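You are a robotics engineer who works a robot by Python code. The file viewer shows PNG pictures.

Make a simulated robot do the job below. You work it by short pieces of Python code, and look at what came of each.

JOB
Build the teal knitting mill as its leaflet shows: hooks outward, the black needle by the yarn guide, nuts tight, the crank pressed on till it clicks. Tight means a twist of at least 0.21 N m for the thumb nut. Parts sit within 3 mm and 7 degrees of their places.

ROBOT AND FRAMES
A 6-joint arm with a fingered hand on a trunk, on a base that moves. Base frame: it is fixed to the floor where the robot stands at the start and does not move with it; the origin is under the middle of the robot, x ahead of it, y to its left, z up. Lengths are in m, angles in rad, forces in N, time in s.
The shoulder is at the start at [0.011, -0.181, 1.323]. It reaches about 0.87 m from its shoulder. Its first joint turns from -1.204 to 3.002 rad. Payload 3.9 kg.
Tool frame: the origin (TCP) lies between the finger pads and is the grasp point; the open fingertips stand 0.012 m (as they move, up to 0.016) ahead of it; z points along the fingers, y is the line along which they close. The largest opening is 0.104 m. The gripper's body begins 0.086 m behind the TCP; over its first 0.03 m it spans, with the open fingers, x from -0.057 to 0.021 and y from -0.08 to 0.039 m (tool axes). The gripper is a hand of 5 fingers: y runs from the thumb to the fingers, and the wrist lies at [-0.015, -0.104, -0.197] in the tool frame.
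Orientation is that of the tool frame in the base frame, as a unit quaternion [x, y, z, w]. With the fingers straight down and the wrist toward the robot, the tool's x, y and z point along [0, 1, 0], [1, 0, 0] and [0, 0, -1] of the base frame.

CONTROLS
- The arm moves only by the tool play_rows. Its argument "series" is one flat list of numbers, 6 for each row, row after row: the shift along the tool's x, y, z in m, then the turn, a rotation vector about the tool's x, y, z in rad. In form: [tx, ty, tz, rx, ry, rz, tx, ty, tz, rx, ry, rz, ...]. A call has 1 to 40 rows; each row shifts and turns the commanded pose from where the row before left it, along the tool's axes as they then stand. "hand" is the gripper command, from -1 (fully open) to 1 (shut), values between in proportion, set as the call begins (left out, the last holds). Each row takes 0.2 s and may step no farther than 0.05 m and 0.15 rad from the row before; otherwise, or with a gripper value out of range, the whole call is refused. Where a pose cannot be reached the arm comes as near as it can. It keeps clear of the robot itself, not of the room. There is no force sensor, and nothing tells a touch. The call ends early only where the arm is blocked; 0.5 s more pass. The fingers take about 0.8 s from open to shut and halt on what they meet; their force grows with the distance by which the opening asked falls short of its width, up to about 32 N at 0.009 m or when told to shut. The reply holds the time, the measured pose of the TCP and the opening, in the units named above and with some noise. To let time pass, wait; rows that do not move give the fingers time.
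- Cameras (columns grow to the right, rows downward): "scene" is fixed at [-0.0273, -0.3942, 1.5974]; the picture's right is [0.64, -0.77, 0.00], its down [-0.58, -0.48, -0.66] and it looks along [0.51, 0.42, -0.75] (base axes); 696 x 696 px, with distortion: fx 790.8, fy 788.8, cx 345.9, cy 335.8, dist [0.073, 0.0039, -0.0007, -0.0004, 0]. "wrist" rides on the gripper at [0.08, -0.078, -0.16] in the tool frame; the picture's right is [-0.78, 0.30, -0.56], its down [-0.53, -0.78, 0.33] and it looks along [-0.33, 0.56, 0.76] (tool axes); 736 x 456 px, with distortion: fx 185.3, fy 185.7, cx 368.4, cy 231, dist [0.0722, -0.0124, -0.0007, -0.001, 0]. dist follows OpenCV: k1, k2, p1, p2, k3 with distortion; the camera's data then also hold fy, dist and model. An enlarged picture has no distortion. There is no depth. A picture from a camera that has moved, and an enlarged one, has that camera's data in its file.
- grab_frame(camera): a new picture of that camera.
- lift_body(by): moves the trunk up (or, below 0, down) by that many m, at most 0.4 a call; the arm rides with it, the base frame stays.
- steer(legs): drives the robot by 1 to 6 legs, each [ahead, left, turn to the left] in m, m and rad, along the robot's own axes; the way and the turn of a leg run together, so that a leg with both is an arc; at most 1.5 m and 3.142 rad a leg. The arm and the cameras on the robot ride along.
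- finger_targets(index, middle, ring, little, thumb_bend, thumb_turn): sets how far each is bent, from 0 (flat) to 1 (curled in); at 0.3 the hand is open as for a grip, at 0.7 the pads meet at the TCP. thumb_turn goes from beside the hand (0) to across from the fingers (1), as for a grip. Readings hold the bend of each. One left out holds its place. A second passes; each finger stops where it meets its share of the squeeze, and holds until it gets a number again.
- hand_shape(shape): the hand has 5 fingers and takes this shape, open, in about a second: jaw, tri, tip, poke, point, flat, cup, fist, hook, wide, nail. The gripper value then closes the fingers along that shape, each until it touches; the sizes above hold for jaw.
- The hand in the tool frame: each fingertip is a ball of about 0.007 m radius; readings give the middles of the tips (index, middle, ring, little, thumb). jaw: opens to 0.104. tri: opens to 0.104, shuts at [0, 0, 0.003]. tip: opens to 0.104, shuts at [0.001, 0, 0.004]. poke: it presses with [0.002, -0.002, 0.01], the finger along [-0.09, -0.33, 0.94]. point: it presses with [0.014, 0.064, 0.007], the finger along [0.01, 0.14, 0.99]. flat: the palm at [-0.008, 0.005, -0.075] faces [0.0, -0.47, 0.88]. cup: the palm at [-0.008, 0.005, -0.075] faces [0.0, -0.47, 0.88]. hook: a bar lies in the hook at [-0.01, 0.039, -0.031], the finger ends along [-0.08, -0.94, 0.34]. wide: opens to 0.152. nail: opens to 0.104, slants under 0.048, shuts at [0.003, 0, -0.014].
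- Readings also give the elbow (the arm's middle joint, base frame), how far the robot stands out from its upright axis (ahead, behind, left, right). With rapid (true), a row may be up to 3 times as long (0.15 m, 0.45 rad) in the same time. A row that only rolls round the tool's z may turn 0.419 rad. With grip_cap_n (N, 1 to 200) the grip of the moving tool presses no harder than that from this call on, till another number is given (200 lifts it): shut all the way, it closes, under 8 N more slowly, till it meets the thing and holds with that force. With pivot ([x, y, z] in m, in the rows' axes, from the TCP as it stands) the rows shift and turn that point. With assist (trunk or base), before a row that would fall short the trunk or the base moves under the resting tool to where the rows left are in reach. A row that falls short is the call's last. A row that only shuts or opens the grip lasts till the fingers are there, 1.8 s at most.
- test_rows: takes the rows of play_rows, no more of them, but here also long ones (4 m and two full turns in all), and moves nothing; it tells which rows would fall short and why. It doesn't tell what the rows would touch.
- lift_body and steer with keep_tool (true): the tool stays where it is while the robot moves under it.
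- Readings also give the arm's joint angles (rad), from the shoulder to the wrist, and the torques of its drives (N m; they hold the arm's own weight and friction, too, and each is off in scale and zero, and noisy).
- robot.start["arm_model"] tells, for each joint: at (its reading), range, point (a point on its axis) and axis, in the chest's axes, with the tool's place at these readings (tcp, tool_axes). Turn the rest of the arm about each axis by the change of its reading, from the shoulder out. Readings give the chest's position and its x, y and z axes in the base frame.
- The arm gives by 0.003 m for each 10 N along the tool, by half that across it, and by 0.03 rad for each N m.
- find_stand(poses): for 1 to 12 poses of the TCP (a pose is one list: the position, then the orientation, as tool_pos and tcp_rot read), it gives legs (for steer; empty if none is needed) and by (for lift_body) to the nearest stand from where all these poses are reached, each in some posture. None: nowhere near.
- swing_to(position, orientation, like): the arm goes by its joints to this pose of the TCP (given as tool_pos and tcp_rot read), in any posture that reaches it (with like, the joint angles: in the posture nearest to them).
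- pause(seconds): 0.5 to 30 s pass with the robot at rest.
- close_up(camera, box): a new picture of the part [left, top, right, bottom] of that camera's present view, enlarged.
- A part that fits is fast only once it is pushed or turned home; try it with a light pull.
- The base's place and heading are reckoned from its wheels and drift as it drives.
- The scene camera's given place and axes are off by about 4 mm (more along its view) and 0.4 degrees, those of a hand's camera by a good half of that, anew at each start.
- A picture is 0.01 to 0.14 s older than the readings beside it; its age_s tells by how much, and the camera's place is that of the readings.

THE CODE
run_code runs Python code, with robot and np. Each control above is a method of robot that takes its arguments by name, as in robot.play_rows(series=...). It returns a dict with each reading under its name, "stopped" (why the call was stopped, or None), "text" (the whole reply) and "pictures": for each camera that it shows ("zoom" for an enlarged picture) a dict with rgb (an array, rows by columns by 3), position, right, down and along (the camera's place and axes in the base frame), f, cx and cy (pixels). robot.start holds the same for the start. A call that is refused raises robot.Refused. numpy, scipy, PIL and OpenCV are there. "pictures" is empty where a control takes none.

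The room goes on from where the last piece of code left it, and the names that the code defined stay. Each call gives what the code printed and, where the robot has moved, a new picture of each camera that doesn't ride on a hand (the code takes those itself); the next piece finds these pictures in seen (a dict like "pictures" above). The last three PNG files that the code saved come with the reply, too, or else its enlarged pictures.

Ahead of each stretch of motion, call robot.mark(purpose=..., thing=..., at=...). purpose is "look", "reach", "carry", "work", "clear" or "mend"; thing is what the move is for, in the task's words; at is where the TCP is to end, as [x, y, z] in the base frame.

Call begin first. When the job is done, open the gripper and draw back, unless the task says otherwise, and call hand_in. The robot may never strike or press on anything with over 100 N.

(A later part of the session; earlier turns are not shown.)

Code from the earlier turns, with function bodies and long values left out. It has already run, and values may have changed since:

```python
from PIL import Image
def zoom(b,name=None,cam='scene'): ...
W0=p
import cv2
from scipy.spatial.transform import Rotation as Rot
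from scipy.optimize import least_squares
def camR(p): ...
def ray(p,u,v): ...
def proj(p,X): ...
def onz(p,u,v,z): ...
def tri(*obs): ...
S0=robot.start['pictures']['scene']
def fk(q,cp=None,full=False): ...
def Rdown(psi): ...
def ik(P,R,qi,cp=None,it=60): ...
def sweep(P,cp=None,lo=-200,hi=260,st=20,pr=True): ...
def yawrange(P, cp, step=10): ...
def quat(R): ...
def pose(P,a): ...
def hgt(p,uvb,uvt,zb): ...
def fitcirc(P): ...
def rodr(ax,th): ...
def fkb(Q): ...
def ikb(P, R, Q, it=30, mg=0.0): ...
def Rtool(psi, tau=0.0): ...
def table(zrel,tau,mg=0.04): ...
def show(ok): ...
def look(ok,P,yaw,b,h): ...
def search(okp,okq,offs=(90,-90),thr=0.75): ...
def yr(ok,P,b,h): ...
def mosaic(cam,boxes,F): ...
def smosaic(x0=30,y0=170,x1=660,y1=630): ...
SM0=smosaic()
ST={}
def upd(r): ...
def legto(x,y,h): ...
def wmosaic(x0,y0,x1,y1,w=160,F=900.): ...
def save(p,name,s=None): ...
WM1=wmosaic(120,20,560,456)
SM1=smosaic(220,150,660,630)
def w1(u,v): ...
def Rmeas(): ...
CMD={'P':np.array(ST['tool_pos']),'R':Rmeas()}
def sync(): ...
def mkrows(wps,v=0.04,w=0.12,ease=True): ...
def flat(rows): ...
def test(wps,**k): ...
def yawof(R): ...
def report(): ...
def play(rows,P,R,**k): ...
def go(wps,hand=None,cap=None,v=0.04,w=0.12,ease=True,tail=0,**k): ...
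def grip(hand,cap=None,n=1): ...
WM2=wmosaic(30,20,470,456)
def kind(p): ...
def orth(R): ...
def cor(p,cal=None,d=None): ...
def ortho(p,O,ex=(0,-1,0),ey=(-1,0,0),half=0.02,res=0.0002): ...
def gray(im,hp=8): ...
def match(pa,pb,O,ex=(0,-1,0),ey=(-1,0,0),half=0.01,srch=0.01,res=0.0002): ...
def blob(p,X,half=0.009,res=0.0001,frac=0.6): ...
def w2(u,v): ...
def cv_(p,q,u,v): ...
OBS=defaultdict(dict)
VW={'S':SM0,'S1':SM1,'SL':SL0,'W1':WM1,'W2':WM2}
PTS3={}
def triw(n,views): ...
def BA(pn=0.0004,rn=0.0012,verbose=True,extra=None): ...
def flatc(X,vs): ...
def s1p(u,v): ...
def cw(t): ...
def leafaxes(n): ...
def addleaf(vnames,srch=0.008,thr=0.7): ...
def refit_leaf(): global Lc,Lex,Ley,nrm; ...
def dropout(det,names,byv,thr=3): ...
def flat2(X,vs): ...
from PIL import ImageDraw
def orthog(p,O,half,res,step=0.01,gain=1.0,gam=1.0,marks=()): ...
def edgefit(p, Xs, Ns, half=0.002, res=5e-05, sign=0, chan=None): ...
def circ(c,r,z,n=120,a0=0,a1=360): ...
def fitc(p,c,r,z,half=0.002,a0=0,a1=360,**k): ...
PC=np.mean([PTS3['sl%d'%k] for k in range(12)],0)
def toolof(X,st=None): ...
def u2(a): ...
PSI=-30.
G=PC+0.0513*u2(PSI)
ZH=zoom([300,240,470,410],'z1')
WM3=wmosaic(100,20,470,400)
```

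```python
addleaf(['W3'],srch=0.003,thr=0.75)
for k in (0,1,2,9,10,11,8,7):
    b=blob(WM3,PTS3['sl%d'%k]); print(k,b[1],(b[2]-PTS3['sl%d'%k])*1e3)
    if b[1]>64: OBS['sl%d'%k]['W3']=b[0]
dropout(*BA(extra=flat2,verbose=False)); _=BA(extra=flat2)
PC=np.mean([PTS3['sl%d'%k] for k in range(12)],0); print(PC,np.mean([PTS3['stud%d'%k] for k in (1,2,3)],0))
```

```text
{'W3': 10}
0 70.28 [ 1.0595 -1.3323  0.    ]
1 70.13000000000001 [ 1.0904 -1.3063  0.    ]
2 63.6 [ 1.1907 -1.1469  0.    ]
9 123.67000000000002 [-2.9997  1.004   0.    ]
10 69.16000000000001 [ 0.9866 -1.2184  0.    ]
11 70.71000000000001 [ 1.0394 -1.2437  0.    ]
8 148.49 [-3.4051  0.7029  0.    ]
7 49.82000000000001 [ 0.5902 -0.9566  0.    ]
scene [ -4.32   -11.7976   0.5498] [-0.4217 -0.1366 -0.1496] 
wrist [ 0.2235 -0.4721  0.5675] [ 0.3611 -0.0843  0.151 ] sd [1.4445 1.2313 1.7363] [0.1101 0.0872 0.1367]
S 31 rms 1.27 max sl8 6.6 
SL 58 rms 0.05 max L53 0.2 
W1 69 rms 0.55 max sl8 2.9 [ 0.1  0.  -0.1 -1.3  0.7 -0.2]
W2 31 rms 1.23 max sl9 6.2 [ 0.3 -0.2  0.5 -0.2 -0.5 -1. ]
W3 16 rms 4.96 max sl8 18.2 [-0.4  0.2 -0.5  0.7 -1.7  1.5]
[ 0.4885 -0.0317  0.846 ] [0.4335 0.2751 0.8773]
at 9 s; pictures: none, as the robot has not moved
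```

```python
for k in (8,9): del OBS['sl%d'%k]['W3']
_=BA(pn=0.0007,rn=0.002,extra=flat2)
PC=np.mean([PTS3['sl%d'%k] for k in range(12)],0); print(PC,np.mean([PTS3['stud%d'%k] for k in (1,2,3)],0))
# nominal mount from the readings
for v in (WM1,WM2,WM3):
    st=v['st']; R=Rot.from_quat(st['tcp_rot']).as_matrix(); print(R.T@(v['position']-st['tool_pos']),Rot.from_matrix(R.T@orth(camR(v)).T).as_rotvec())
st=robot.start; R=Rot.from_quat(st['tcp_rot']).as_matrix(); print(R.T@(W0['position']-st['tool_pos']),Rot.from_matrix(R.T@orth(camR(W0)).T).as_rotvec())
for st in (robot.start,WM1['st'],WM2['st'],WM3['st']):
    chestR=np.array(st['chest axes']).T; P,R=fk(np.array(st['joint angles']),np.array(st['chest position'])); print((P-st['tool_pos'])*1e3,np.degrees(Rot.from_matrix(R@Rot.from_quat(st['tcp_rot']).as_matrix().T).as_rotvec()))
```

```text
scene [ -3.7561 -12.2859   1.8827] [-0.4238 -0.0009 -0.1783] 
wrist [ 0.1068 -0.7997  0.7786] [ 0.1443 -0.0913  0.088 ] sd [1.6026 1.4838 1.8136] [0.1265 0.1036 0.148 ]
S 31 rms 0.38 max shaft 1.6 
SL 58 rms 0.04 max L43 0.2 
W1 69 rms 0.41 max sock 2.0 [ 0.2  0.1 -0.2  0.7  0.4  0.2]
W2 31 rms 0.65 max shaft 3.6 [ 0.2 -0.5  0.4 -0.2 -0.9 -0.2]
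W3 14 rms 0.18 max L53 0.4 [-0.4  0.5 -0.2 -0.3  0.2  0.3]
[ 0.4882 -0.0321  0.8451] [0.4334 0.2753 0.8765]
[ 0.0796 -0.0776 -0.1577] [-0.6755  0.6735  2.5069]
[ 0.0805 -0.0783 -0.1588] [-0.6754  0.6728  2.505 ]
[ 0.0817 -0.0771 -0.1585] [-0.6739  0.671   2.5054]
[ 0.0802 -0.0765 -0.1582] [-0.6698  0.6709  2.5068]
[-0.0605  3.1846  2.9359] [-0.0552 -0.0637  0.1152]
[-0.8954  1.2017  2.1152] [-0.2316 -0.1889 -0.0613]
[-1.0211  0.7413  4.2559] [-0.2027  0.0571 -0.0062]
[-0.0062  1.9425  3.4994] [-0.227  -0.0751  0.0008]
at 9 s; pictures: none, as the robot has not moved
```

```python
MT=np.array([0.080,-0.078,-0.1595]); MR=Rot.from_rotvec([-0.6737,0.672,2.506]).as_matrix()
def tfc(p,raw=False):
    # tool pose from the wrist camera's data (with per-view correction d if any)
    R=orth(camR(p)).T; o=np.array(p['position'],float); d=p.get('d')
    if d is not None and not raw: o=o+d[:3]; R=Rot.from_rotvec(d[3:]).as_matrix()@R
    Rt=R@MR.T; return o-Rt@MT,Rt
for v in (WM1,WM2,WM3):
    P,R=tfc(v,True); print(P,tfc(v)[0],v['st']['tool_pos'],np.degrees(Rot.from_matrix(R@Rdown(np.radians(yawof(R))).T).as_rotvec()),yawof(R))
LOG=[]
def wgrab():
    p=robot.grab_frame(camera='wrist')['pictures']['wrist']; p['st']=dict(ST); P,R=tfc(p)
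    LOG.append((CMD['P'].copy(),CMD['R'].copy(),P,R,dict(ST)))
    print('cam-tool',P,'minus cmd mm',((P-CMD['P'])*1e3).round(1),'deg',np.degrees(Rot.from_matrix(R@CMD['R'].T).as_rotvec()).round(2)); return p
p=wgrab()
G=PC+0.0513*u2(PSI)
P,R=tfc(WM3); off=CMD['P']-P
go([(np.r_[G[:2],0.8335]+off,None)],v=0.015)
p=wgrab()
grip(1,cap=200); print(ST['fingertips'],ST['bend'])
p=wgrab()
ZH=zoom([300,270,470,440],'z1')
```

```text
[0.4524 0.1984 0.937 ] [0.4525 0.1986 0.9367] [0.4518, 0.1988, 0.9387] [-0.0228  0.074   0.    ] 14.774899859693354
[ 0.4814 -0.0216  0.9125] [ 0.4818 -0.0221  0.9129] [0.4813, -0.0219, 0.9131] [ 0.0969 -0.4113  0.0007] -41.933515064653925
[ 0.5334 -0.057   0.8649] [ 0.533  -0.0565  0.8648] [0.5319, -0.058, 0.8659] [-0.1247  0.2508  0.0003] -30.069739592010038
cam-tool [ 0.5334 -0.057   0.8649] minus cmd mm [ 1.6 -0.1 -3.1] deg [-0.12  0.25 -0.07]
t 10.6 pos [0.5308, -0.0578, 0.8371] dP mm [-0.7  0.3  0.4] dR deg [-0.16  0.04 -0.1 ] yaw -30.1 w 0.0499 stop None chest z 1.3228
cam-tool [ 0.5319 -0.0561  0.8353] minus cmd mm [ 0.4  2.  -1.4] deg [-0.22  0.2  -0.17]
t 12.8 pos [0.529, -0.0566, 0.836] dP mm [-2.5  1.5 -0.7] dR deg [-0.16  0.04 -0.16] yaw -30.2 w 0.0177 stop None chest z 1.3228
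[[0.0087, 0.0148, 0.0042], [-0.0092, 0.0143, 0.0034], [-0.0254, -0.007, -0.0604], [-0.0361, -0.0084, -0.0661], [0.0001, -0.0161, 0.0022]] [0.64, 0.65, 0.98, 0.99, 0.62, 1.0]
cam-tool [ 0.5309 -0.0548  0.8361] minus cmd mm [-0.6  3.3 -0.7] deg [-0.15  0.05 -0.2 ]
at 13 s; pictures: scene, z1.png
```

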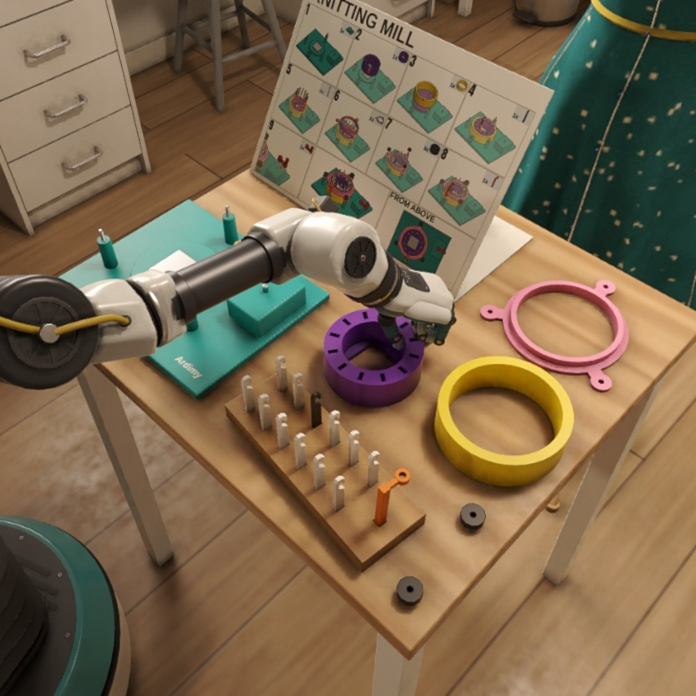

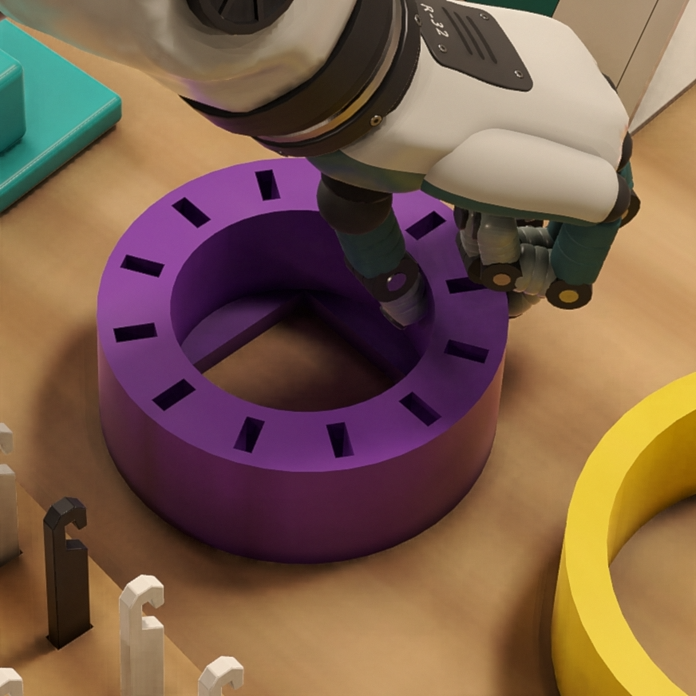

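```python
MC=np.array([0.4333,0.2753,0.]); MYAW=-3.0
robot.mark(purpose='carry',thing='purple needle cylinder',at=[0.480,0.255,0.855])
P=CMD['P']; go([(P+[0,0,0.02],None,0.012),(P+[-0.003,0.015,0.07],None,0.025)])
print(ST['fingertips'])
p=wgrab()
ZS=zoom([300,240,470,410],'z0'); ZW=zoom([200,200,440,440],'z1','wrist')
```

```text
t 14.6 pos [0.5281, -0.0431, 0.9083] dP mm [-0.4 -0.   1.6] dR deg [-0.33  0.34  0.  ] yaw -30.0 w 0.0129 stop None chest z 1.3216
[[0.0006, 0.0133, 0.0038], [-0.0098, 0.0122, 0.0018], [-0.0242, -0.0053, -0.0667], [-0.0377, -0.0064, -0.0694], [0.0024, -0.0174, 0.0033]]
cam-tool [ 0.529  -0.0423  0.9069] minus cmd mm [0.5 0.8 0.1] deg [-0.23  0.33 -0.14]
at 15 s; pictures: scene, z0.png, z1.png
```

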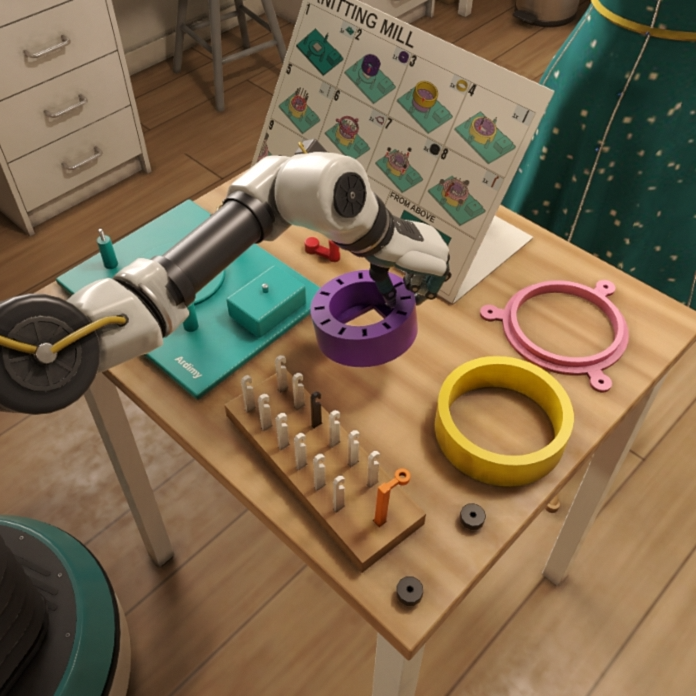

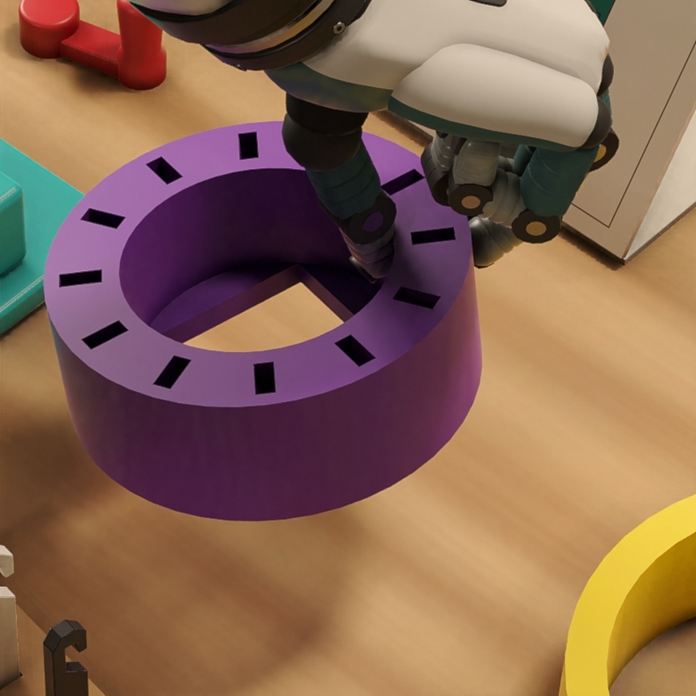

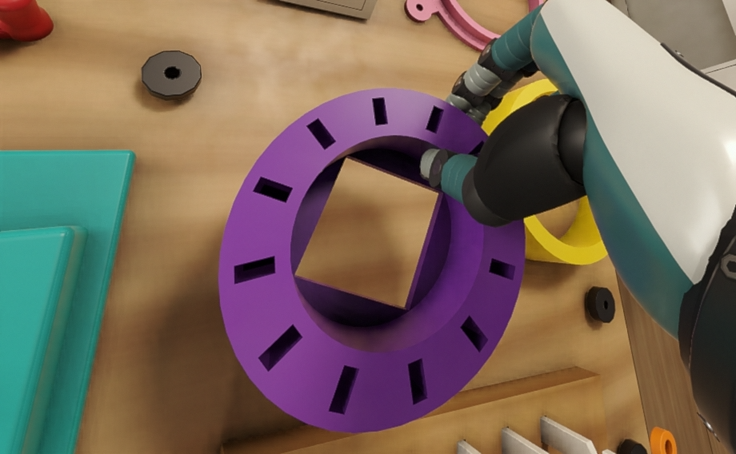

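```python
RS=0.0517
def slotc(k): a=np.radians(60-30*k); return np.array([RS*np.cos(a),RS*np.sin(a),0])  # object frame, origin at top centre; k as sl index
def posefit(obs,x0,prior=None):
    def f(x):
        R=Rot.from_rotvec(x[3:]).as_matrix(); o=[ (proj(cor(p),x[:3]+R@X)-np.array(uv)) for p,X,uv in obs]; return np.concatenate(o)
    s=least_squares(f,x0,loss='soft_l1',x_scale=[.001]*3+[.02]*3); return s.x,np.sqrt(np.mean(s.fun**2))
def desc(x):
    R=Rot.from_rotvec(x[3:]).as_matrix(); return 'pos %s yaw %.2f axis tilt (deg toward x,y) %s'%(x[:3],np.degrees(np.arctan2(R[1,0]-R[0,1],R[0,0]+R[1,1])),np.degrees(R[:2,2]).round(2))
def edges_fit(views,model,x,rngs=(12,6,3),mask=None,draw=None,fixed=None,verbose=True,prior=None):
    # model(x,view)-> object-frame points X (n,3), tangents T (n,3); search along image normals
    from scipy.ndimage import gaussian_filter1d
    x=np.array(x,float); views=[cor(p) for p in views]; free=[i for i in range(len(x)) if not fixed or i not in fixed]
    def world(x,p):
        X,T=model(x,p); R=Rot.from_rotvec(x[3:6]).as_matrix(); return x[:3]+X@R.T,T@R.T
    for rg in rngs:
        data=[]
        for p in views:
            X,T=world(x,p); uv=np.atleast_2d(proj(p,X)); t=np.atleast_2d(proj(p,X+1e-4*T))-uv; t/=np.linalg.norm(t,axis=1)[:,None]+1e-12; n=np.c_[t[:,1],-t[:,0]]
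            s=np.arange(-rg-3,rg+3.01,0.25); H,Wd=p['rgb'].shape[:2]; im=0
            if '_f' not in p: p['_f']=np.sqrt(p['rgb'].astype(np.float32)+5)
            for o in (-1,0,1):
                Q=(uv[:,None]+o*t[:,None]+s[None,:,None]*n[:,None]).astype(np.float32); im=im+cv2.remap(p['_f'],Q[...,0],Q[...,1],cv2.INTER_LINEAR)/3
            g=np.linalg.norm(gaussian_filter1d(im,3.5,axis=1,order=1,mode='nearest'),axis=2)*4; g=g*np.exp(-0.5*(s/(1.2*rg))**2); g[:,np.abs(s)>rg]=0
            k=g.argmax(1); m=g.max(1); ok=(m>0.12)&(np.abs(s[k])<rg-0.2)&(uv[:,0]>rg+3)&(uv[:,0]<Wd-rg-4)&(uv[:,1]>rg+3)&(uv[:,1]<H-rg-4)
            if mask: ok&=mask(p,X,uv)
            data.append((uv+s[k][:,None]*n,n,ok,np.clip(m/0.5,0.3,1)))
        def f(y):
            xx=x.copy(); xx[free]=y; o=[(((np.atleast_2d(proj(p,world(xx,p)[0]))-d[0])*d[1]).sum(1)*d[3])[d[2]] for p,d in zip(views,data)]
            if prior: o.append(prior(xx))
            return np.concatenate(o)
        sol=least_squares(f,x[free],loss='cauchy',f_scale=max(0.5,rg/6),x_scale=np.array([.001]*3+[.02]*3+[.001]*(len(x)-6))[free]); x[free]=sol.x
    info=[]
    for p,d in zip(views,data):
        e=((np.atleast_2d(proj(p,world(x,p)[0]))-d[0])*d[1]).sum(1)[d[2]]; info.append('%d/%d med %.2f'%((np.abs(e)<1).sum(),len(d[2]),np.median(np.abs(e)) if len(e) else -1))
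    if verbose: print(desc(x),x[6:],info)
    if draw:
        for i,p in enumerate(views):
            I=Image.fromarray(p['rgb'].copy()); dr=ImageDraw.Draw(I)
            for u,v in np.atleast_2d(proj(p,world(x,p)[0])): dr.point([u,v],fill=(0,255,0)); 
            I.save('%s%d.png'%(draw,i))
    return x
def seg(a,b,n,m=0.15):
    a,b=np.array(a,float),np.array(b,float); s=np.linspace(m,1-m,n)[:,None]; return a+(b-a)*s,np.tile((b-a)/np.linalg.norm(b-a),(n,1))
def cseg(r,z,n,c=(0,0),a0=0,a1=360):
    a=np.radians(np.linspace(a0,a1,n,endpoint=False)); return np.c_[c[0]+r*np.cos(a),c[1]+r*np.sin(a),z+0*a],np.c_[-np.sin(a),np.cos(a),0*a]
def cat(L): return np.vstack([l[0] for l in L]),np.vstack([l[1] for l in L])
def slot_edges(k,hl=0.0061,hw=0.0029):
    c=slotc(k); e=c/RS; t=np.array([-e[1],e[0],0]); q=[c+a*hl*e+b*hw*t for a,b in ((1,1),(-1,1),(-1,-1),(1,-1))]
    return cat([seg(q[i],q[(i+1)%4],6 if i%2==0 else 3,0.2) for i in range(4)])
PURPLE=cat([cseg(0.06246,0,120),cseg(0.0402,0,80)]+[slot_edges(k) for k in range(12)])
mP=lambda x,p:PURPLE
x=edges_fit([SM0,WM2,WM3],mP,np.r_[PC,0,0,np.radians(-9.7)])
so=[(248,145),None,(404,181),(433,235),(416,297),(355,350),(264,377),(172,372),(104,334),(80,278),(102,217),(163,170)]
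wo={0:(320,133),1:(379,111),2:(436,118),5:(502,268),6:(474,333),7:(417,381),8:(343,390),9:(279,347),10:(254,269),11:(272,188)}
obs=[(ZS,slotc(k),uv) for k,uv in enumerate(so) if uv]
xs_,e=posefit(obs,np.r_[0.48,-0.02,0.9,0,0,-0.17]); print(desc(xs_),e)
for off in (-1,0,1):
    x2,e=posefit(obs+[(ZW,slotc(k+off),uv) for k,uv in wo.items()],xs_); print(off,desc(x2),e)
    if e<4: xh=edges_fit([ZS,ZW],mP,x2,draw='z')
```

```text
pos [ 0.4881 -0.0322  0.8456] yaw -9.65 axis tilt (deg toward x,y) [0.01 0.34] [] ['244/416 med 0.84', '322/416 med 0.55', '186/416 med 0.86']
pos [ 0.4801 -0.0147  0.916 ] yaw -18.33 axis tilt (deg toward x,y) [-0.56  9.74] 0.5062178427402346
-1 pos [ 0.4888 -0.0054  0.9023] yaw -44.37 axis tilt (deg toward x,y) [-8.49 29.68] 34.59763913932334
0 pos [ 0.4873 -0.0085  0.906 ] yaw -22.67 axis tilt (deg toward x,y) [-3.28 12.76] 7.198452298027839
1 pos [ 0.4874 -0.0073  0.9051] yaw -1.51 axis tilt (deg toward x,y) [ 8.87 -2.57] 19.531413652480218
at 15 s; pictures: none, as the robot has not moved
```

```python
x2,e=posefit([(ZW,slotc(k),uv) for k,uv in wo.items()],xs_); print('wrist only',desc(x2),e)
ZS2=zoom([300,240,470,410],'z0'); ZW2=zoom([200,200,440,440],'z1','wrist')
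print(ZW['position'],ZW2['position'],ZW['age_s'],ZW2['age_s'])
```

```text
wrist only pos [ 0.4886 -0.0056  0.9118] yaw -26.29 axis tilt (deg toward x,y) [ 1.17 10.07] 0.5477199369304908
[0.5026 0.0667 1.0661] [0.5026 0.0667 1.0661] 0.039 0.039
at 15 s; pictures: z0.png, z1.png
```

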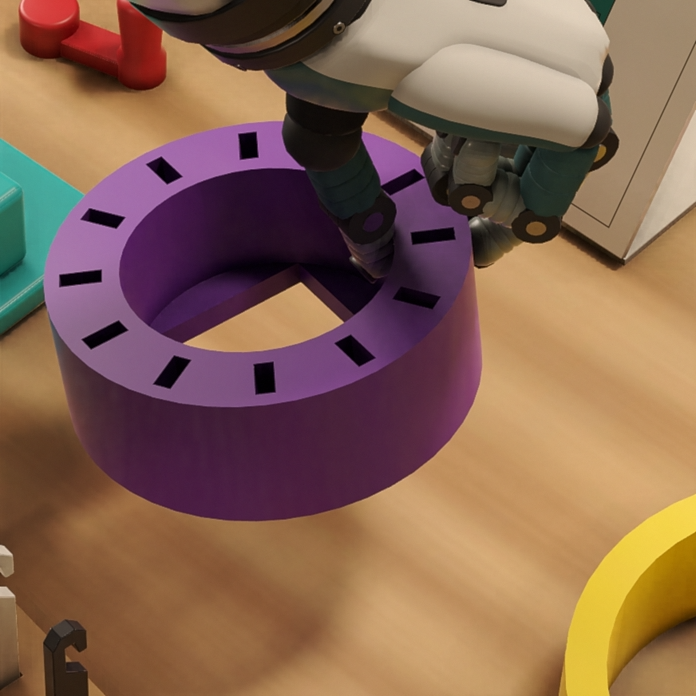

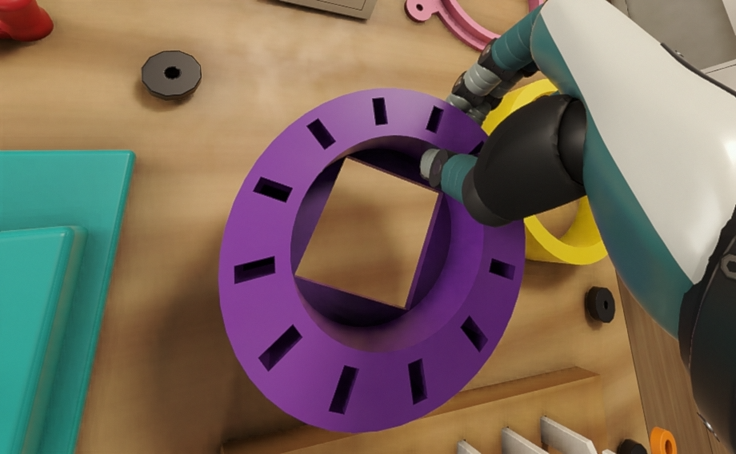

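```python
print(ST['joint torques'])
robot.mark(purpose='mend',thing='purple needle cylinder',at=[0.528,-0.045,0.857])
P=CMD['P']; go([(P+[0,-0.002,-0.048],None,0.025)],ease=False,tail=1)
print(ST['fingertips'],ST['joint torques'])
p=wgrab()
ZS=zoom([300,260,470,430],'z0'); ZW=zoom([200,200,440,440],'z1','wrist'); print(ZS['age_s'],ZW['age_s'])
```

```text
[11.92, 14.49, 0.22, 6.18, -1.5, 0.77, 0.01]
t 15.8 pos [0.5277, -0.0453, 0.8591] dP mm [-0.8 -0.2  0.4] dR deg [-0.29  0.5   0.  ] yaw -30.0 w 0.0114 stop None chest z 1.3217
[[0.011, 0.0109, 0.0047], [-0.0068, 0.0148, 0.0035], [-0.0242, -0.0053, -0.0667], [-0.0377, -0.0064, -0.0694], [-0.0037, -0.0161, 0.0016]] [12.01, 14.6, 0.09, 6.49, -1.34, 0.84, 0.01]
cam-tool [ 0.5293 -0.0438  0.858 ] minus cmd mm [ 0.7  1.2 -0.8] deg [-0.21  0.44 -0.15]
0.107 0.024
at 16 s; pictures: scene, z0.png, z1.png
```

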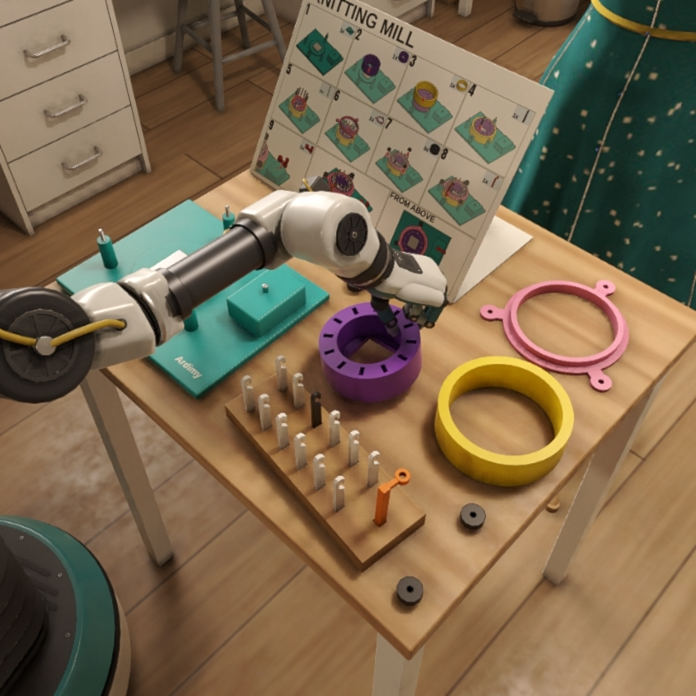

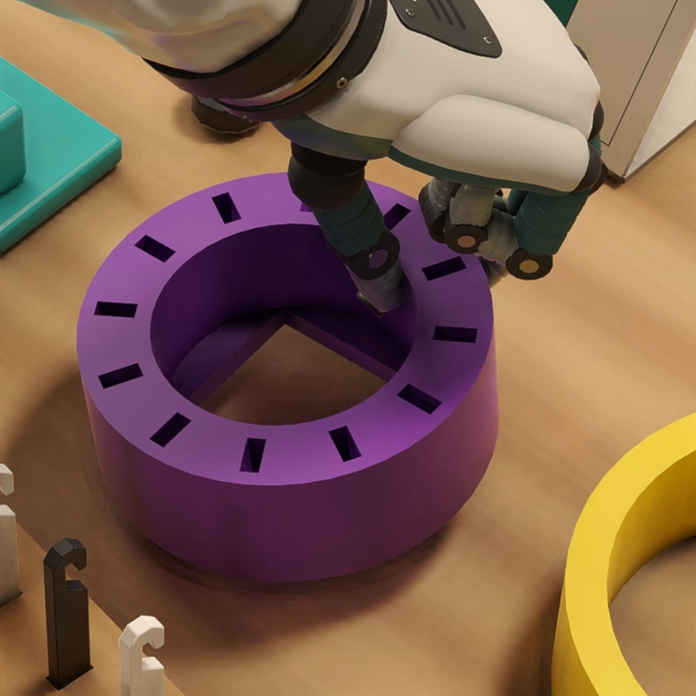

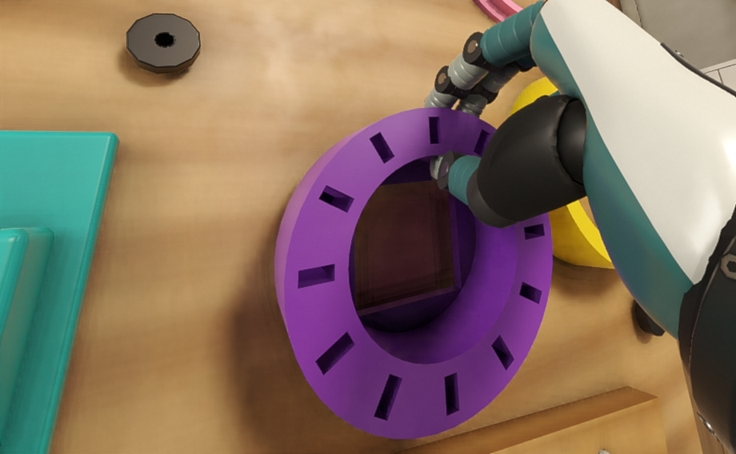

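```python
grip(1,cap=14,n=4)
print(ST['fingertips'],ST['joint torques'])
p=wgrab()
ZS=zoom([300,260,470,430],'z0'); ZW=zoom([200,200,440,440],'z1','wrist'); print(ZS['age_s'],ZW['age_s'])
```

```text
t 17.1 pos [0.5274, -0.0452, 0.8587] dP mm [-1.1 -0.1 -0. ] dR deg [-0.29  0.5   0.  ] yaw -30.0 w 0.0142 stop None chest z 1.3217
[[0.0084, 0.0137, 0.0045], [-0.0089, 0.0135, 0.0021], [-0.0242, -0.0053, -0.0667], [-0.0377, -0.0064, -0.0694], [0.0004, -0.0173, 0.0025]] [12.51, 14.12, 0.19, 6.47, -1.36, 0.75, -0.01]
cam-tool [ 0.5291 -0.0438  0.8577] minus cmd mm [ 0.6  1.2 -1.1] deg [-0.25  0.45 -0.17]
0.059 0.043
at 17 s; pictures: scene, z0.png, z1.png
```

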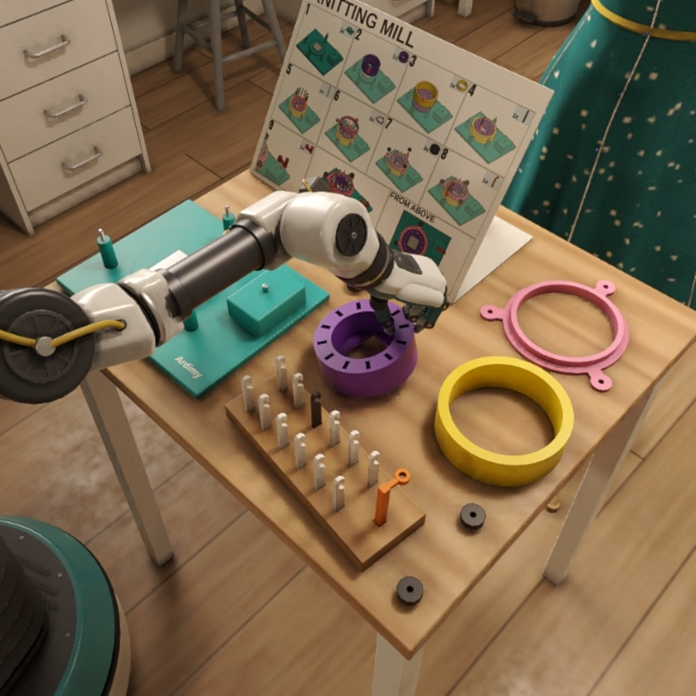

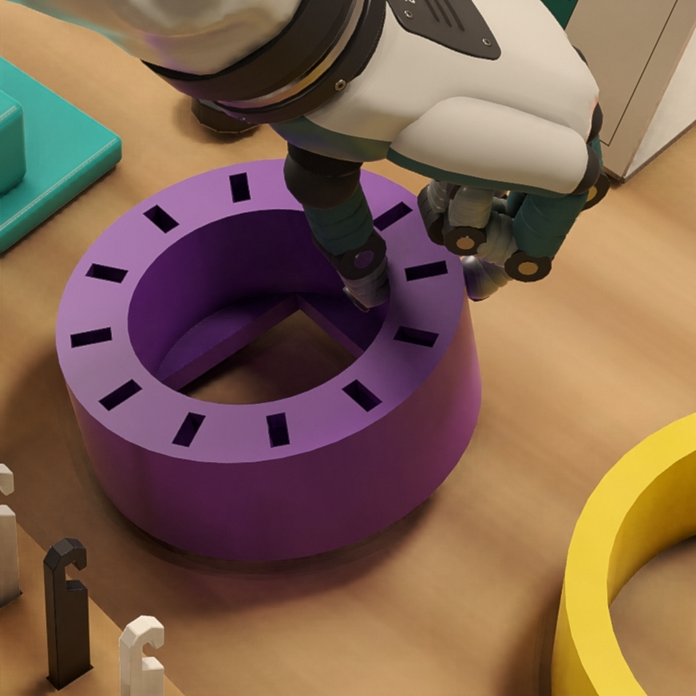

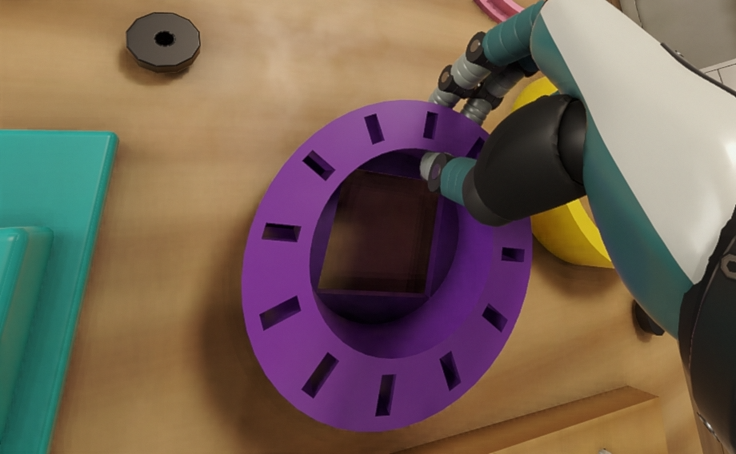

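```python
so={0:(238,187),2:(395,215),3:(426,270),4:(416,337),5:(362,395),6:(277,430),7:(189,429),8:(120,394),9:(91,337),10:(106,272),11:(161,218)}
wo={0:(317,164),1:(374,128),2:(430,125),5:(512,255),6:(494,317),7:(450,370),8:(385,395),9:(320,375),10:(280,312),11:(281,232)}
xa,e=posefit([(ZS,slotc(k),uv) for k,uv in so.items()],xs_); print(desc(xa),e)
xb,e=posefit([(ZW,slotc(k),uv) for k,uv in wo.items()],xs_); print(desc(xb),e)
xa=edges_fit([ZS],mP,xa,rngs=(5,3)); xb=edges_fit([ZW],mP,xb,rngs=(5,3)); xh=edges_fit([ZS,ZW],mP,xb,draw='z')
R=Rot.from_rotvec(xh[3:]).as_matrix(); X=cseg(0.0625,-0.044,36)[0]@R.T+xh[:3]; print('lowest',X[X[:,2].argmin()])
```

```text
pos [ 0.4787 -0.0182  0.8628] yaw -14.59 axis tilt (deg toward x,y) [-4.82  9.73] 0.8745283564198388
pos [ 0.4824 -0.0148  0.8592] yaw -14.60 axis tilt (deg toward x,y) [-4.32  9.23] 0.4253425700261939
pos [ 0.4785 -0.0182  0.8629] yaw -14.52 axis tilt (deg toward x,y) [-4.77  9.86] [] ['371/416 med 0.27']
pos [ 0.4823 -0.0149  0.8593] yaw -14.54 axis tilt (deg toward x,y) [-4.61  9.54] [] ['358/416 med 0.23']
pos [ 0.4819 -0.0155  0.8579] yaw -14.48 axis tilt (deg toward x,y) [-4.87  9.47] [] ['330/416 med 0.48', '203/416 med 0.79']
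lowest [0.4593 0.0326 0.8031]
at 17 s; pictures: z0.png, z1.png
```

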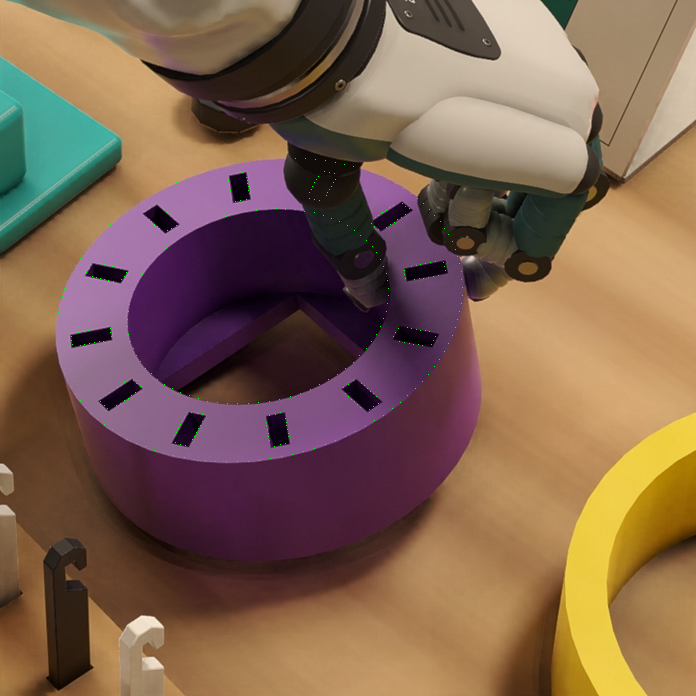

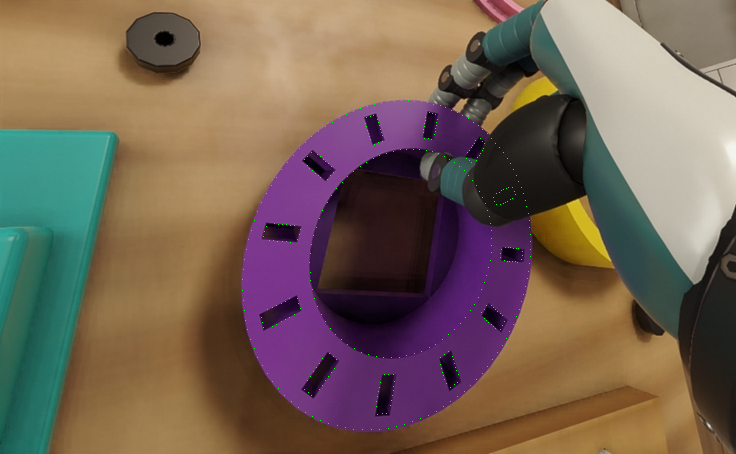

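```python
RS=0.0519
PURPLE=cat([cseg(0.0627,0,120),cseg(0.04035,0,80)]+[slot_edges(k) for k in range(12)])
def Rz(a): return Rot.from_euler('z',a,degrees=True).as_matrix()
def objyaw(x):
    R=Rot.from_rotvec(x[3:6]).as_matrix(); return np.degrees(np.arctan2(R[1,0]-R[0,1],R[0,0]+R[1,1]))
def inhand(x,P=None,R=None):
    # object pose relative to the commanded tool pose
    P=CMD['P'] if P is None else P; R=CMD['R'] if R is None else R
    return R.T@(x[:3]-P),R.T@Rot.from_rotvec(x[3:6]).as_matrix()
def toolfor(ih,Po,Ro):
    R=Ro@ih[1].T; return np.array(Po)-R@ih[0],R
def objnow(ih): return np.r_[CMD['P']+CMD['R']@ih[0],Rot.from_matrix(CMD['R']@ih[1]).as_rotvec()]
def box_around(cam,X,rad,minw=None):
    if cam=='scene':
        p=cor(S0); uv=proj(p,X); r=max(58,rad*790/((np.array(X)-p['position'])@p['along'])); u=np.clip(uv[0],r,696-r); v=np.clip(uv[1],r,696-r); return [u-r,v-r,u+r,v+r]
    p=dict(W0); Rc=CMD['R']@MR; p.update(position=CMD['P']+CMD['R']@MT,right=Rc[:,0],down=Rc[:,1],along=Rc[:,2])
    uv=proj(p,X); r=max(38,rad*190/np.linalg.norm(np.array(X)-p['position'])); ru=r*736/456; u=np.clip(uv[0],ru,736-ru); v=np.clip(uv[1],r,456-r); return [u-ru,v-r,u+ru,v+r]
def both(X,rs=0.08,rw=0.08,names=(None,None)):
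    a=zoom(box_around('scene',X,rs),names[0]); b=zoom(box_around('wrist',X,rw),names[1],'wrist'); b['st']=dict(ST); return a,b
xh=edges_fit([ZS,ZW],mP,xh,rngs=(3,))
IH=inhand(xh); print(IH[0],np.degrees(Rot.from_matrix(IH[1]@Rdown(0)).as_rotvec()))
robot.mark(purpose='carry',thing='purple needle cylinder',at=[0.47,0.255,0.85])
P,R=toolfor(IH,[0.484,-0.005,0.88],Rz(-12)); print(P,yawof(R))
go([(P,R,0.012)],w=0.06,tail=1)
print(ST['fingertips'])
xp=objnow(IH); ZS,ZW=both(xp[:3],0.085,0.085)
xa=edges_fit([ZS],mP,xp,rngs=(25,15,8,3)); xb=edges_fit([ZW],mP,xp,rngs=(25,15,8,3)); xh=edges_fit([ZS,ZW],mP,xb,draw='z')
```

```text
pos [ 0.482  -0.0155  0.8579] yaw -14.51 axis tilt (deg toward x,y) [-4.77  9.65] [] ['363/416 med 0.38', '342/416 med 0.47']
[ 0.0023 -0.055   0.0008] [ -8.1449  -7.1839 -15.4413]
[ 0.5314 -0.0319  0.872 ] -27.010989575882316
t 18.6 pos [0.532, -0.0311, 0.8735] dP mm [0.6 0.8 1.5] dR deg [ 0.04  0.32 -0.28] yaw -27.3 w 0.0136 stop None chest z 1.3217
[[0.0097, 0.0119, 0.004], [-0.0094, 0.0139, 0.0034], [-0.0242, -0.0053, -0.0667], [-0.0377, -0.0064, -0.0694], [0.0004, -0.0173, 0.0025]]
pos [ 0.4826 -0.008   0.8808] yaw -9.33 axis tilt (deg toward x,y) [-1.29  0.28] [] ['383/416 med 0.29']
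pos [ 0.4838 -0.0058  0.8803] yaw -9.54 axis tilt (deg toward x,y) [-1.51 -0.25] [] ['317/416 med 0.29']
pos [ 0.484  -0.0068  0.8787] yaw -9.26 axis tilt (deg toward x,y) [-1.39  0.11] [] ['354/416 med 0.32', '138/416 med 1.04']
at 19 s; pictures: scene, z0.png, z1.png
```

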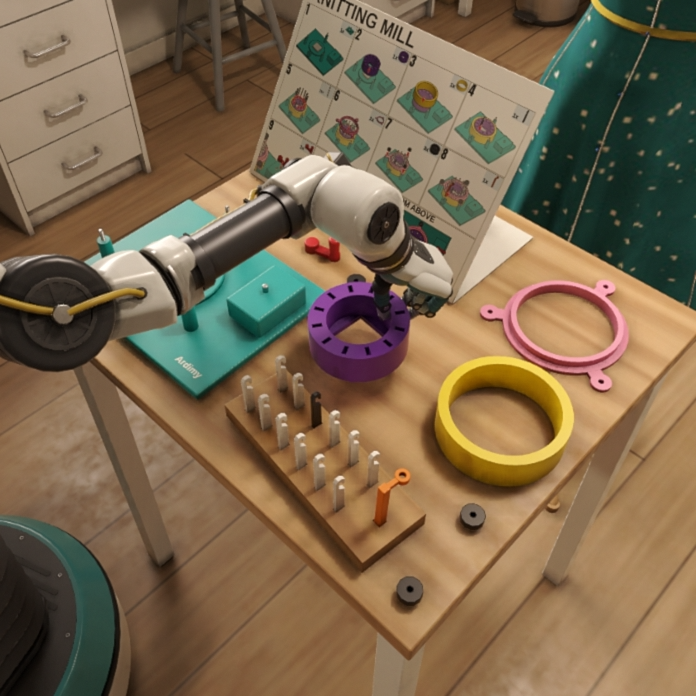

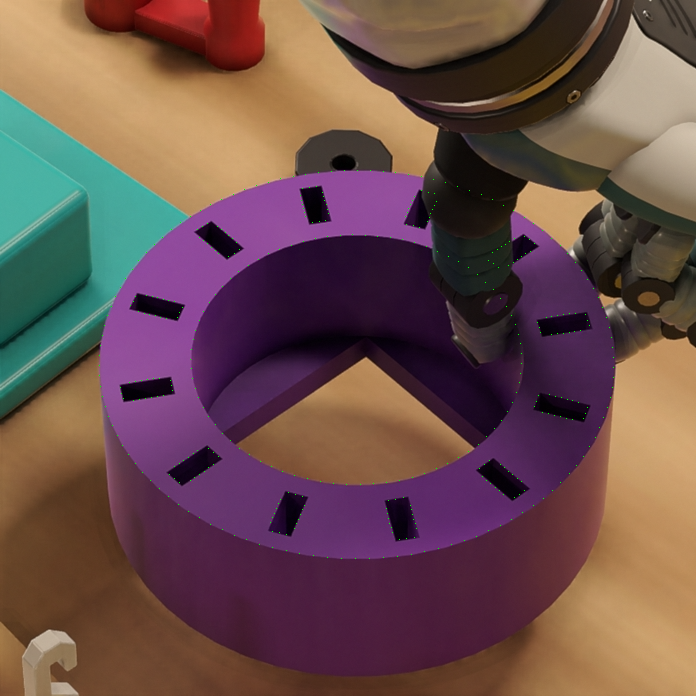

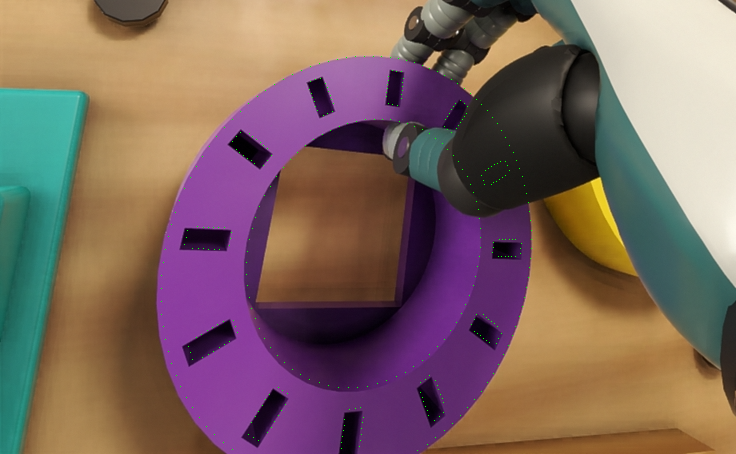

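```python
def onx(p,u,v,x):
    P,R=tfc(p); o,d=ray(cor(p),u,v); o=R.T@(o-P); d=R.T@d; return o+d*(x-o[0])/d[0]
s3=min(1,1400/max(WM3['rgb'].shape[:2]))
for nm,uv,x in [('PIP',(1030,699),0.018),('DIP',(977,750),0.0165),('tip',(963,803),0.0092),('mid tip',(1010,833),-0.009),('thumb IP',(915,1047),0.008)]:
    print(nm,onx(WM3,uv[0]/s3,uv[1]/s3,x))
print(WM3['st']['fingertips'])
Zf=zoom([330,190,453,266],'z0','wrist')
print('now DIP',onx(ZW,414,22,0.017),'thumb IP',onx(ZW,403,147,0.008))
IH=inhand(xh)
for yw in (-3,87):
    P,R=toolfor(IH,[MC[0],MC[1],0.864],Rz(yw)); print(P,yawof(R))
    for q in ([0.0097,0.012,0.004],[0.0097,0.027,-0.008],[0.0097,0.04,-0.03],[0.009,0.036,-0.008],[0.009,0.046,-0.03]):
        X=P+R@q; print('   ',X,np.linalg.norm(X[:2]-PTS3['stud2'][:2]).round(4))
    print(test([(P+[0,0,0.07],R),(P,R)]))
```

```text
PIP [ 0.018   0.0447 -0.0326]
DIP [ 0.0165  0.0398 -0.0086]
tip [0.0092 0.0307 0.0041]
mid tip [-0.009   0.0316  0.0048]
thumb IP [ 0.008  -0.0412 -0.0159]
[[0.0092, 0.0319, 0.003], [-0.009, 0.0325, 0.0035], [-0.0254, -0.0065, -0.0553], [-0.0371, -0.009, -0.0612], [-0.0002, -0.0333, 0.0026]]
now DIP [ 0.017   0.0224 -0.0064] thumb IP [ 0.008  -0.0268 -0.0154]
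[0.483  0.2555 0.8561] -20.8410155675671
    [0.4971 0.2609 0.8509] 0.0372
    [0.5125 0.2538 0.86  ] 0.0264
    [0.5273 0.2459 0.8792] 0.025
    [0.5205 0.25   0.8583] 0.0238
    [0.5326 0.2432 0.8781] 0.027
(12, 'every row is in reach\nfingertips at the last pose, as now bent (base frame): [[0.497, 0.262, 0.851], [0.492, 0.243, 0.85], [0.478, 0.225, 0.919], [0.473, 0.214, 0.922], [0.466, 0.263, 0.856]]')
[0.4531 0.325  0.8561] 69.1589844324329
    [0.4477 0.3391 0.8509] 0.1098
    [0.4548 0.3545 0.86  ] 0.1151
    [0.4627 0.3693 0.8792] 0.1216
    [0.4586 0.3625 0.8583] 0.1186
    [0.4654 0.3746 0.8781] 0.1244
(19, 'every row is in reach\nfingertips at the last pose, as now bent (base frame): [[0.448, 0.34, 0.851], [0.466, 0.335, 0.85], [0.485, 0.32, 0.919], [0.496, 0.316, 0.922], [0.447, 0.309, 0.856]]')
at 19 s; pictures: scene, z0.png
```

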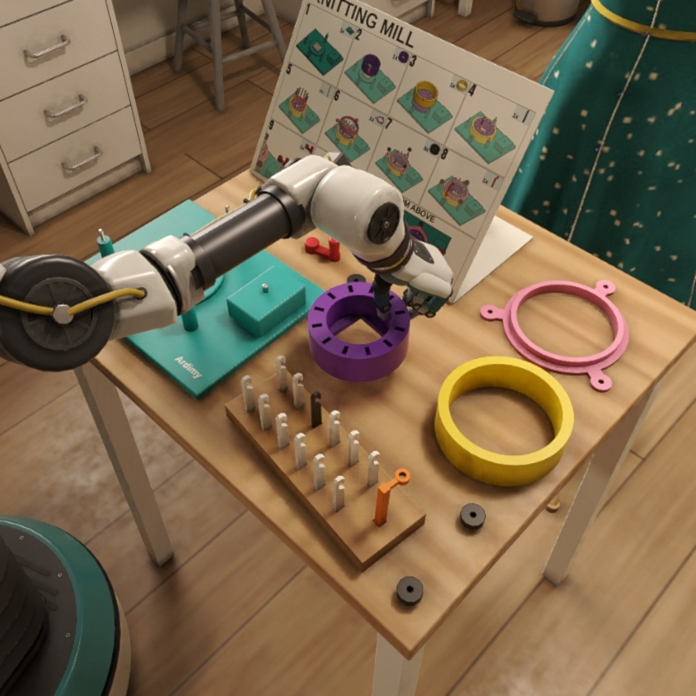

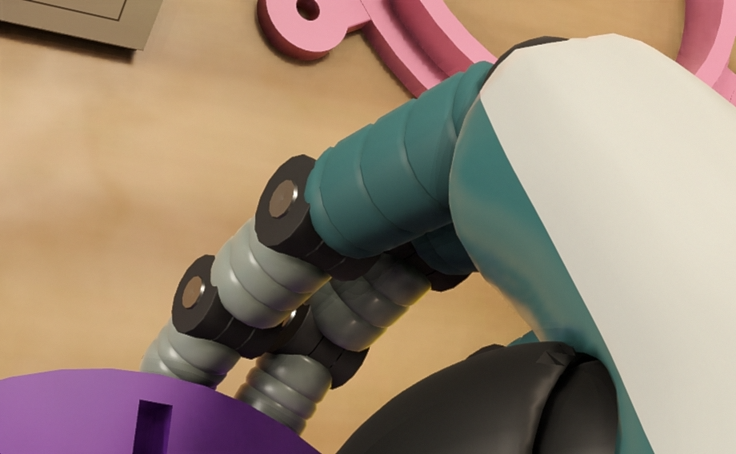

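```python
def W(ih,Po,Ro,v=None):
    P,R=toolfor(ih,Po,Ro); return (P,R) if v is None else (P,R,v)
go([W(IH,[0.478,0.03,0.925],Rz(-8.5),0.028),W(IH,[0.468,0.09,0.94],Rz(-7),0.035),W(IH,[0.436,0.258,0.94],Rz(-3.3),0.035),W(IH,[MC[0],MC[1],0.925],Rz(-3),0.025),W(IH,[MC[0],MC[1],0.881],Rz(-3),0.018)],tail=1)
print(ST['fingertips'])
xp=objnow(IH); ZS,ZW=both(xp[:3],0.085,0.095)
xa=edges_fit([ZS],mP,xp,rngs=(25,15,8,3)); xb=edges_fit([ZW],mP,xp,rngs=(25,15,8,3)); xh=edges_fit([ZS,ZW],mP,xb,draw='z')
p=wgrab()
```

```text
t 22.1 pos [0.4816, 0.257, 0.873] dP mm [-1.4  1.5 -0.1] dR deg [ 0.29  0.19 -0.46] yaw -21.3 w 0.0149 stop None chest z 1.3228
[[0.0097, 0.0119, 0.004], [-0.0094, 0.0139, 0.0034], [-0.0242, -0.0053, -0.0667], [-0.0377, -0.0064, -0.0694], [0.0004, -0.0173, 0.0025]]
pos [0.4307 0.2746 0.8796] yaw -3.74 axis tilt (deg toward x,y) [-2.45  0.9 ] [] ['338/416 med 0.27']
pos [0.4318 0.2777 0.8785] yaw -4.00 axis tilt (deg toward x,y) [-2.44  0.63] [] ['329/416 med 0.26']
pos [0.432  0.2769 0.8773] yaw -3.78 axis tilt (deg toward x,y) [-2.5   0.76] [] ['323/416 med 0.41', '165/416 med 1.06']
cam-tool [0.483  0.2587 0.8713] minus cmd mm [-0.   3.1 -1.8] deg [ 0.18  0.22 -0.39]
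at 22 s; pictures: scene, z0.png, z1.png
```

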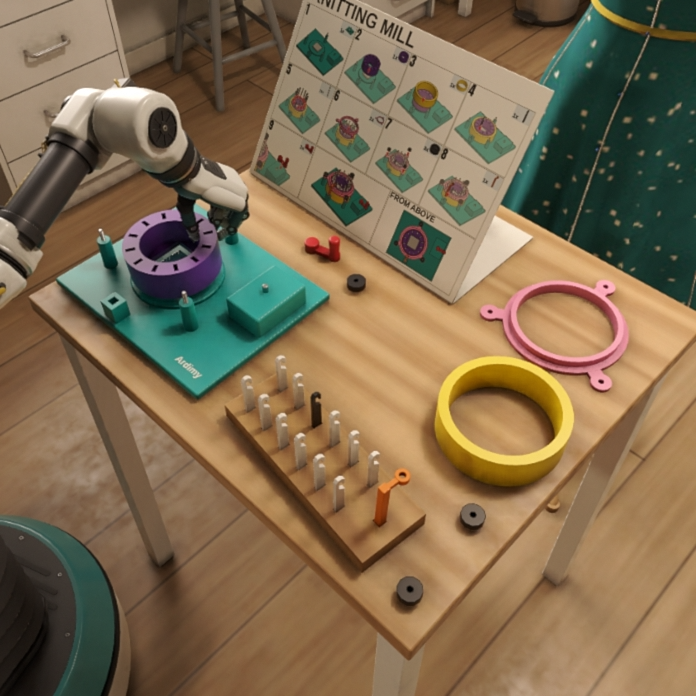

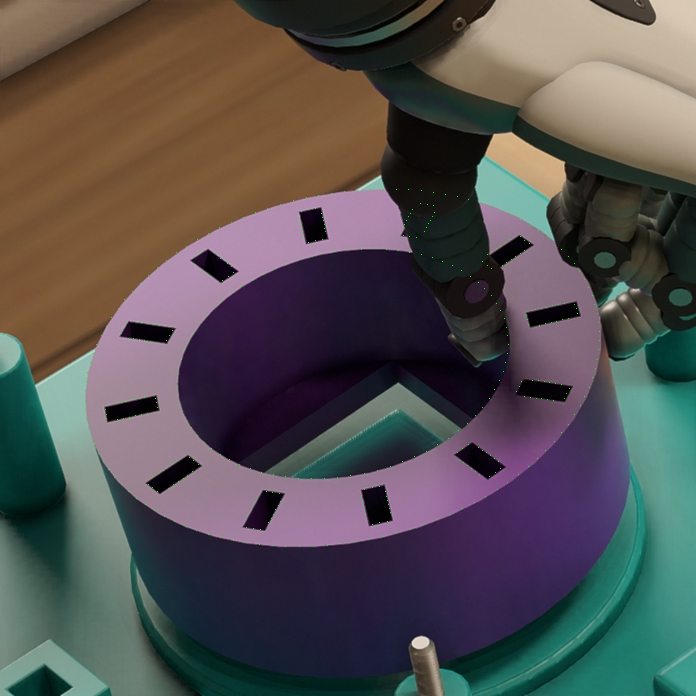

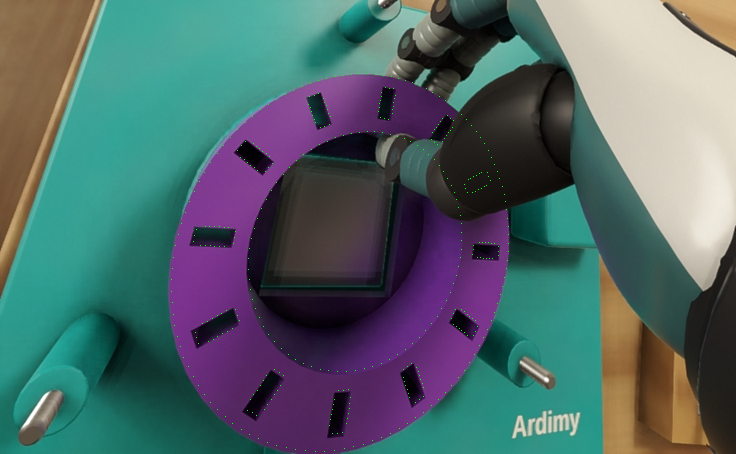

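```python
PH=PTS3
print({n:PTS3[n] for n in ('stud1','stud2','stud3','sock','shaft','txt0','txt1','txt2')})
ims=[]
for n in ('stud1','stud2','stud3'):
    ims.append(np.vstack([orthog(v,PTS3[n]-[0,0,0.017],0.014,0.0001) for v in (SM0,WM1)]))
ims.append(np.vstack([orthog(v,PTS3['sock'],0.014,0.0001) for v in (SM0,WM1)]))
save(np.hstack(ims),'z0')
ims=[np.vstack([orthog(v,PTS3[n],0.007,0.00005,0.002) for v in (SM0,WM1 if n!='shaft' else WM2)]) for n in ('stud1','stud2','stud3','shaft')]
save(np.hstack(ims),'z1')
```

```text
{'stud1': array([0.3879, 0.3641, 0.8769]), 'stud2': array([0.5331, 0.2702, 0.876 ]), 'stud3': array([0.3791, 0.1917, 0.8766]), 'sock': array([0.3305, 0.2811, 0.8403]), 'shaft': array([0.4655, 0.1355, 0.858 ]), 'txt0': array([0.3291, 0.1587, 0.8131]), 'txt1': array([0.3288, 0.143 , 0.8132]), 'txt2': array([0.3272, 0.126 , 0.8132])}
at 22 s; pictures: z0.png, z1.png
```

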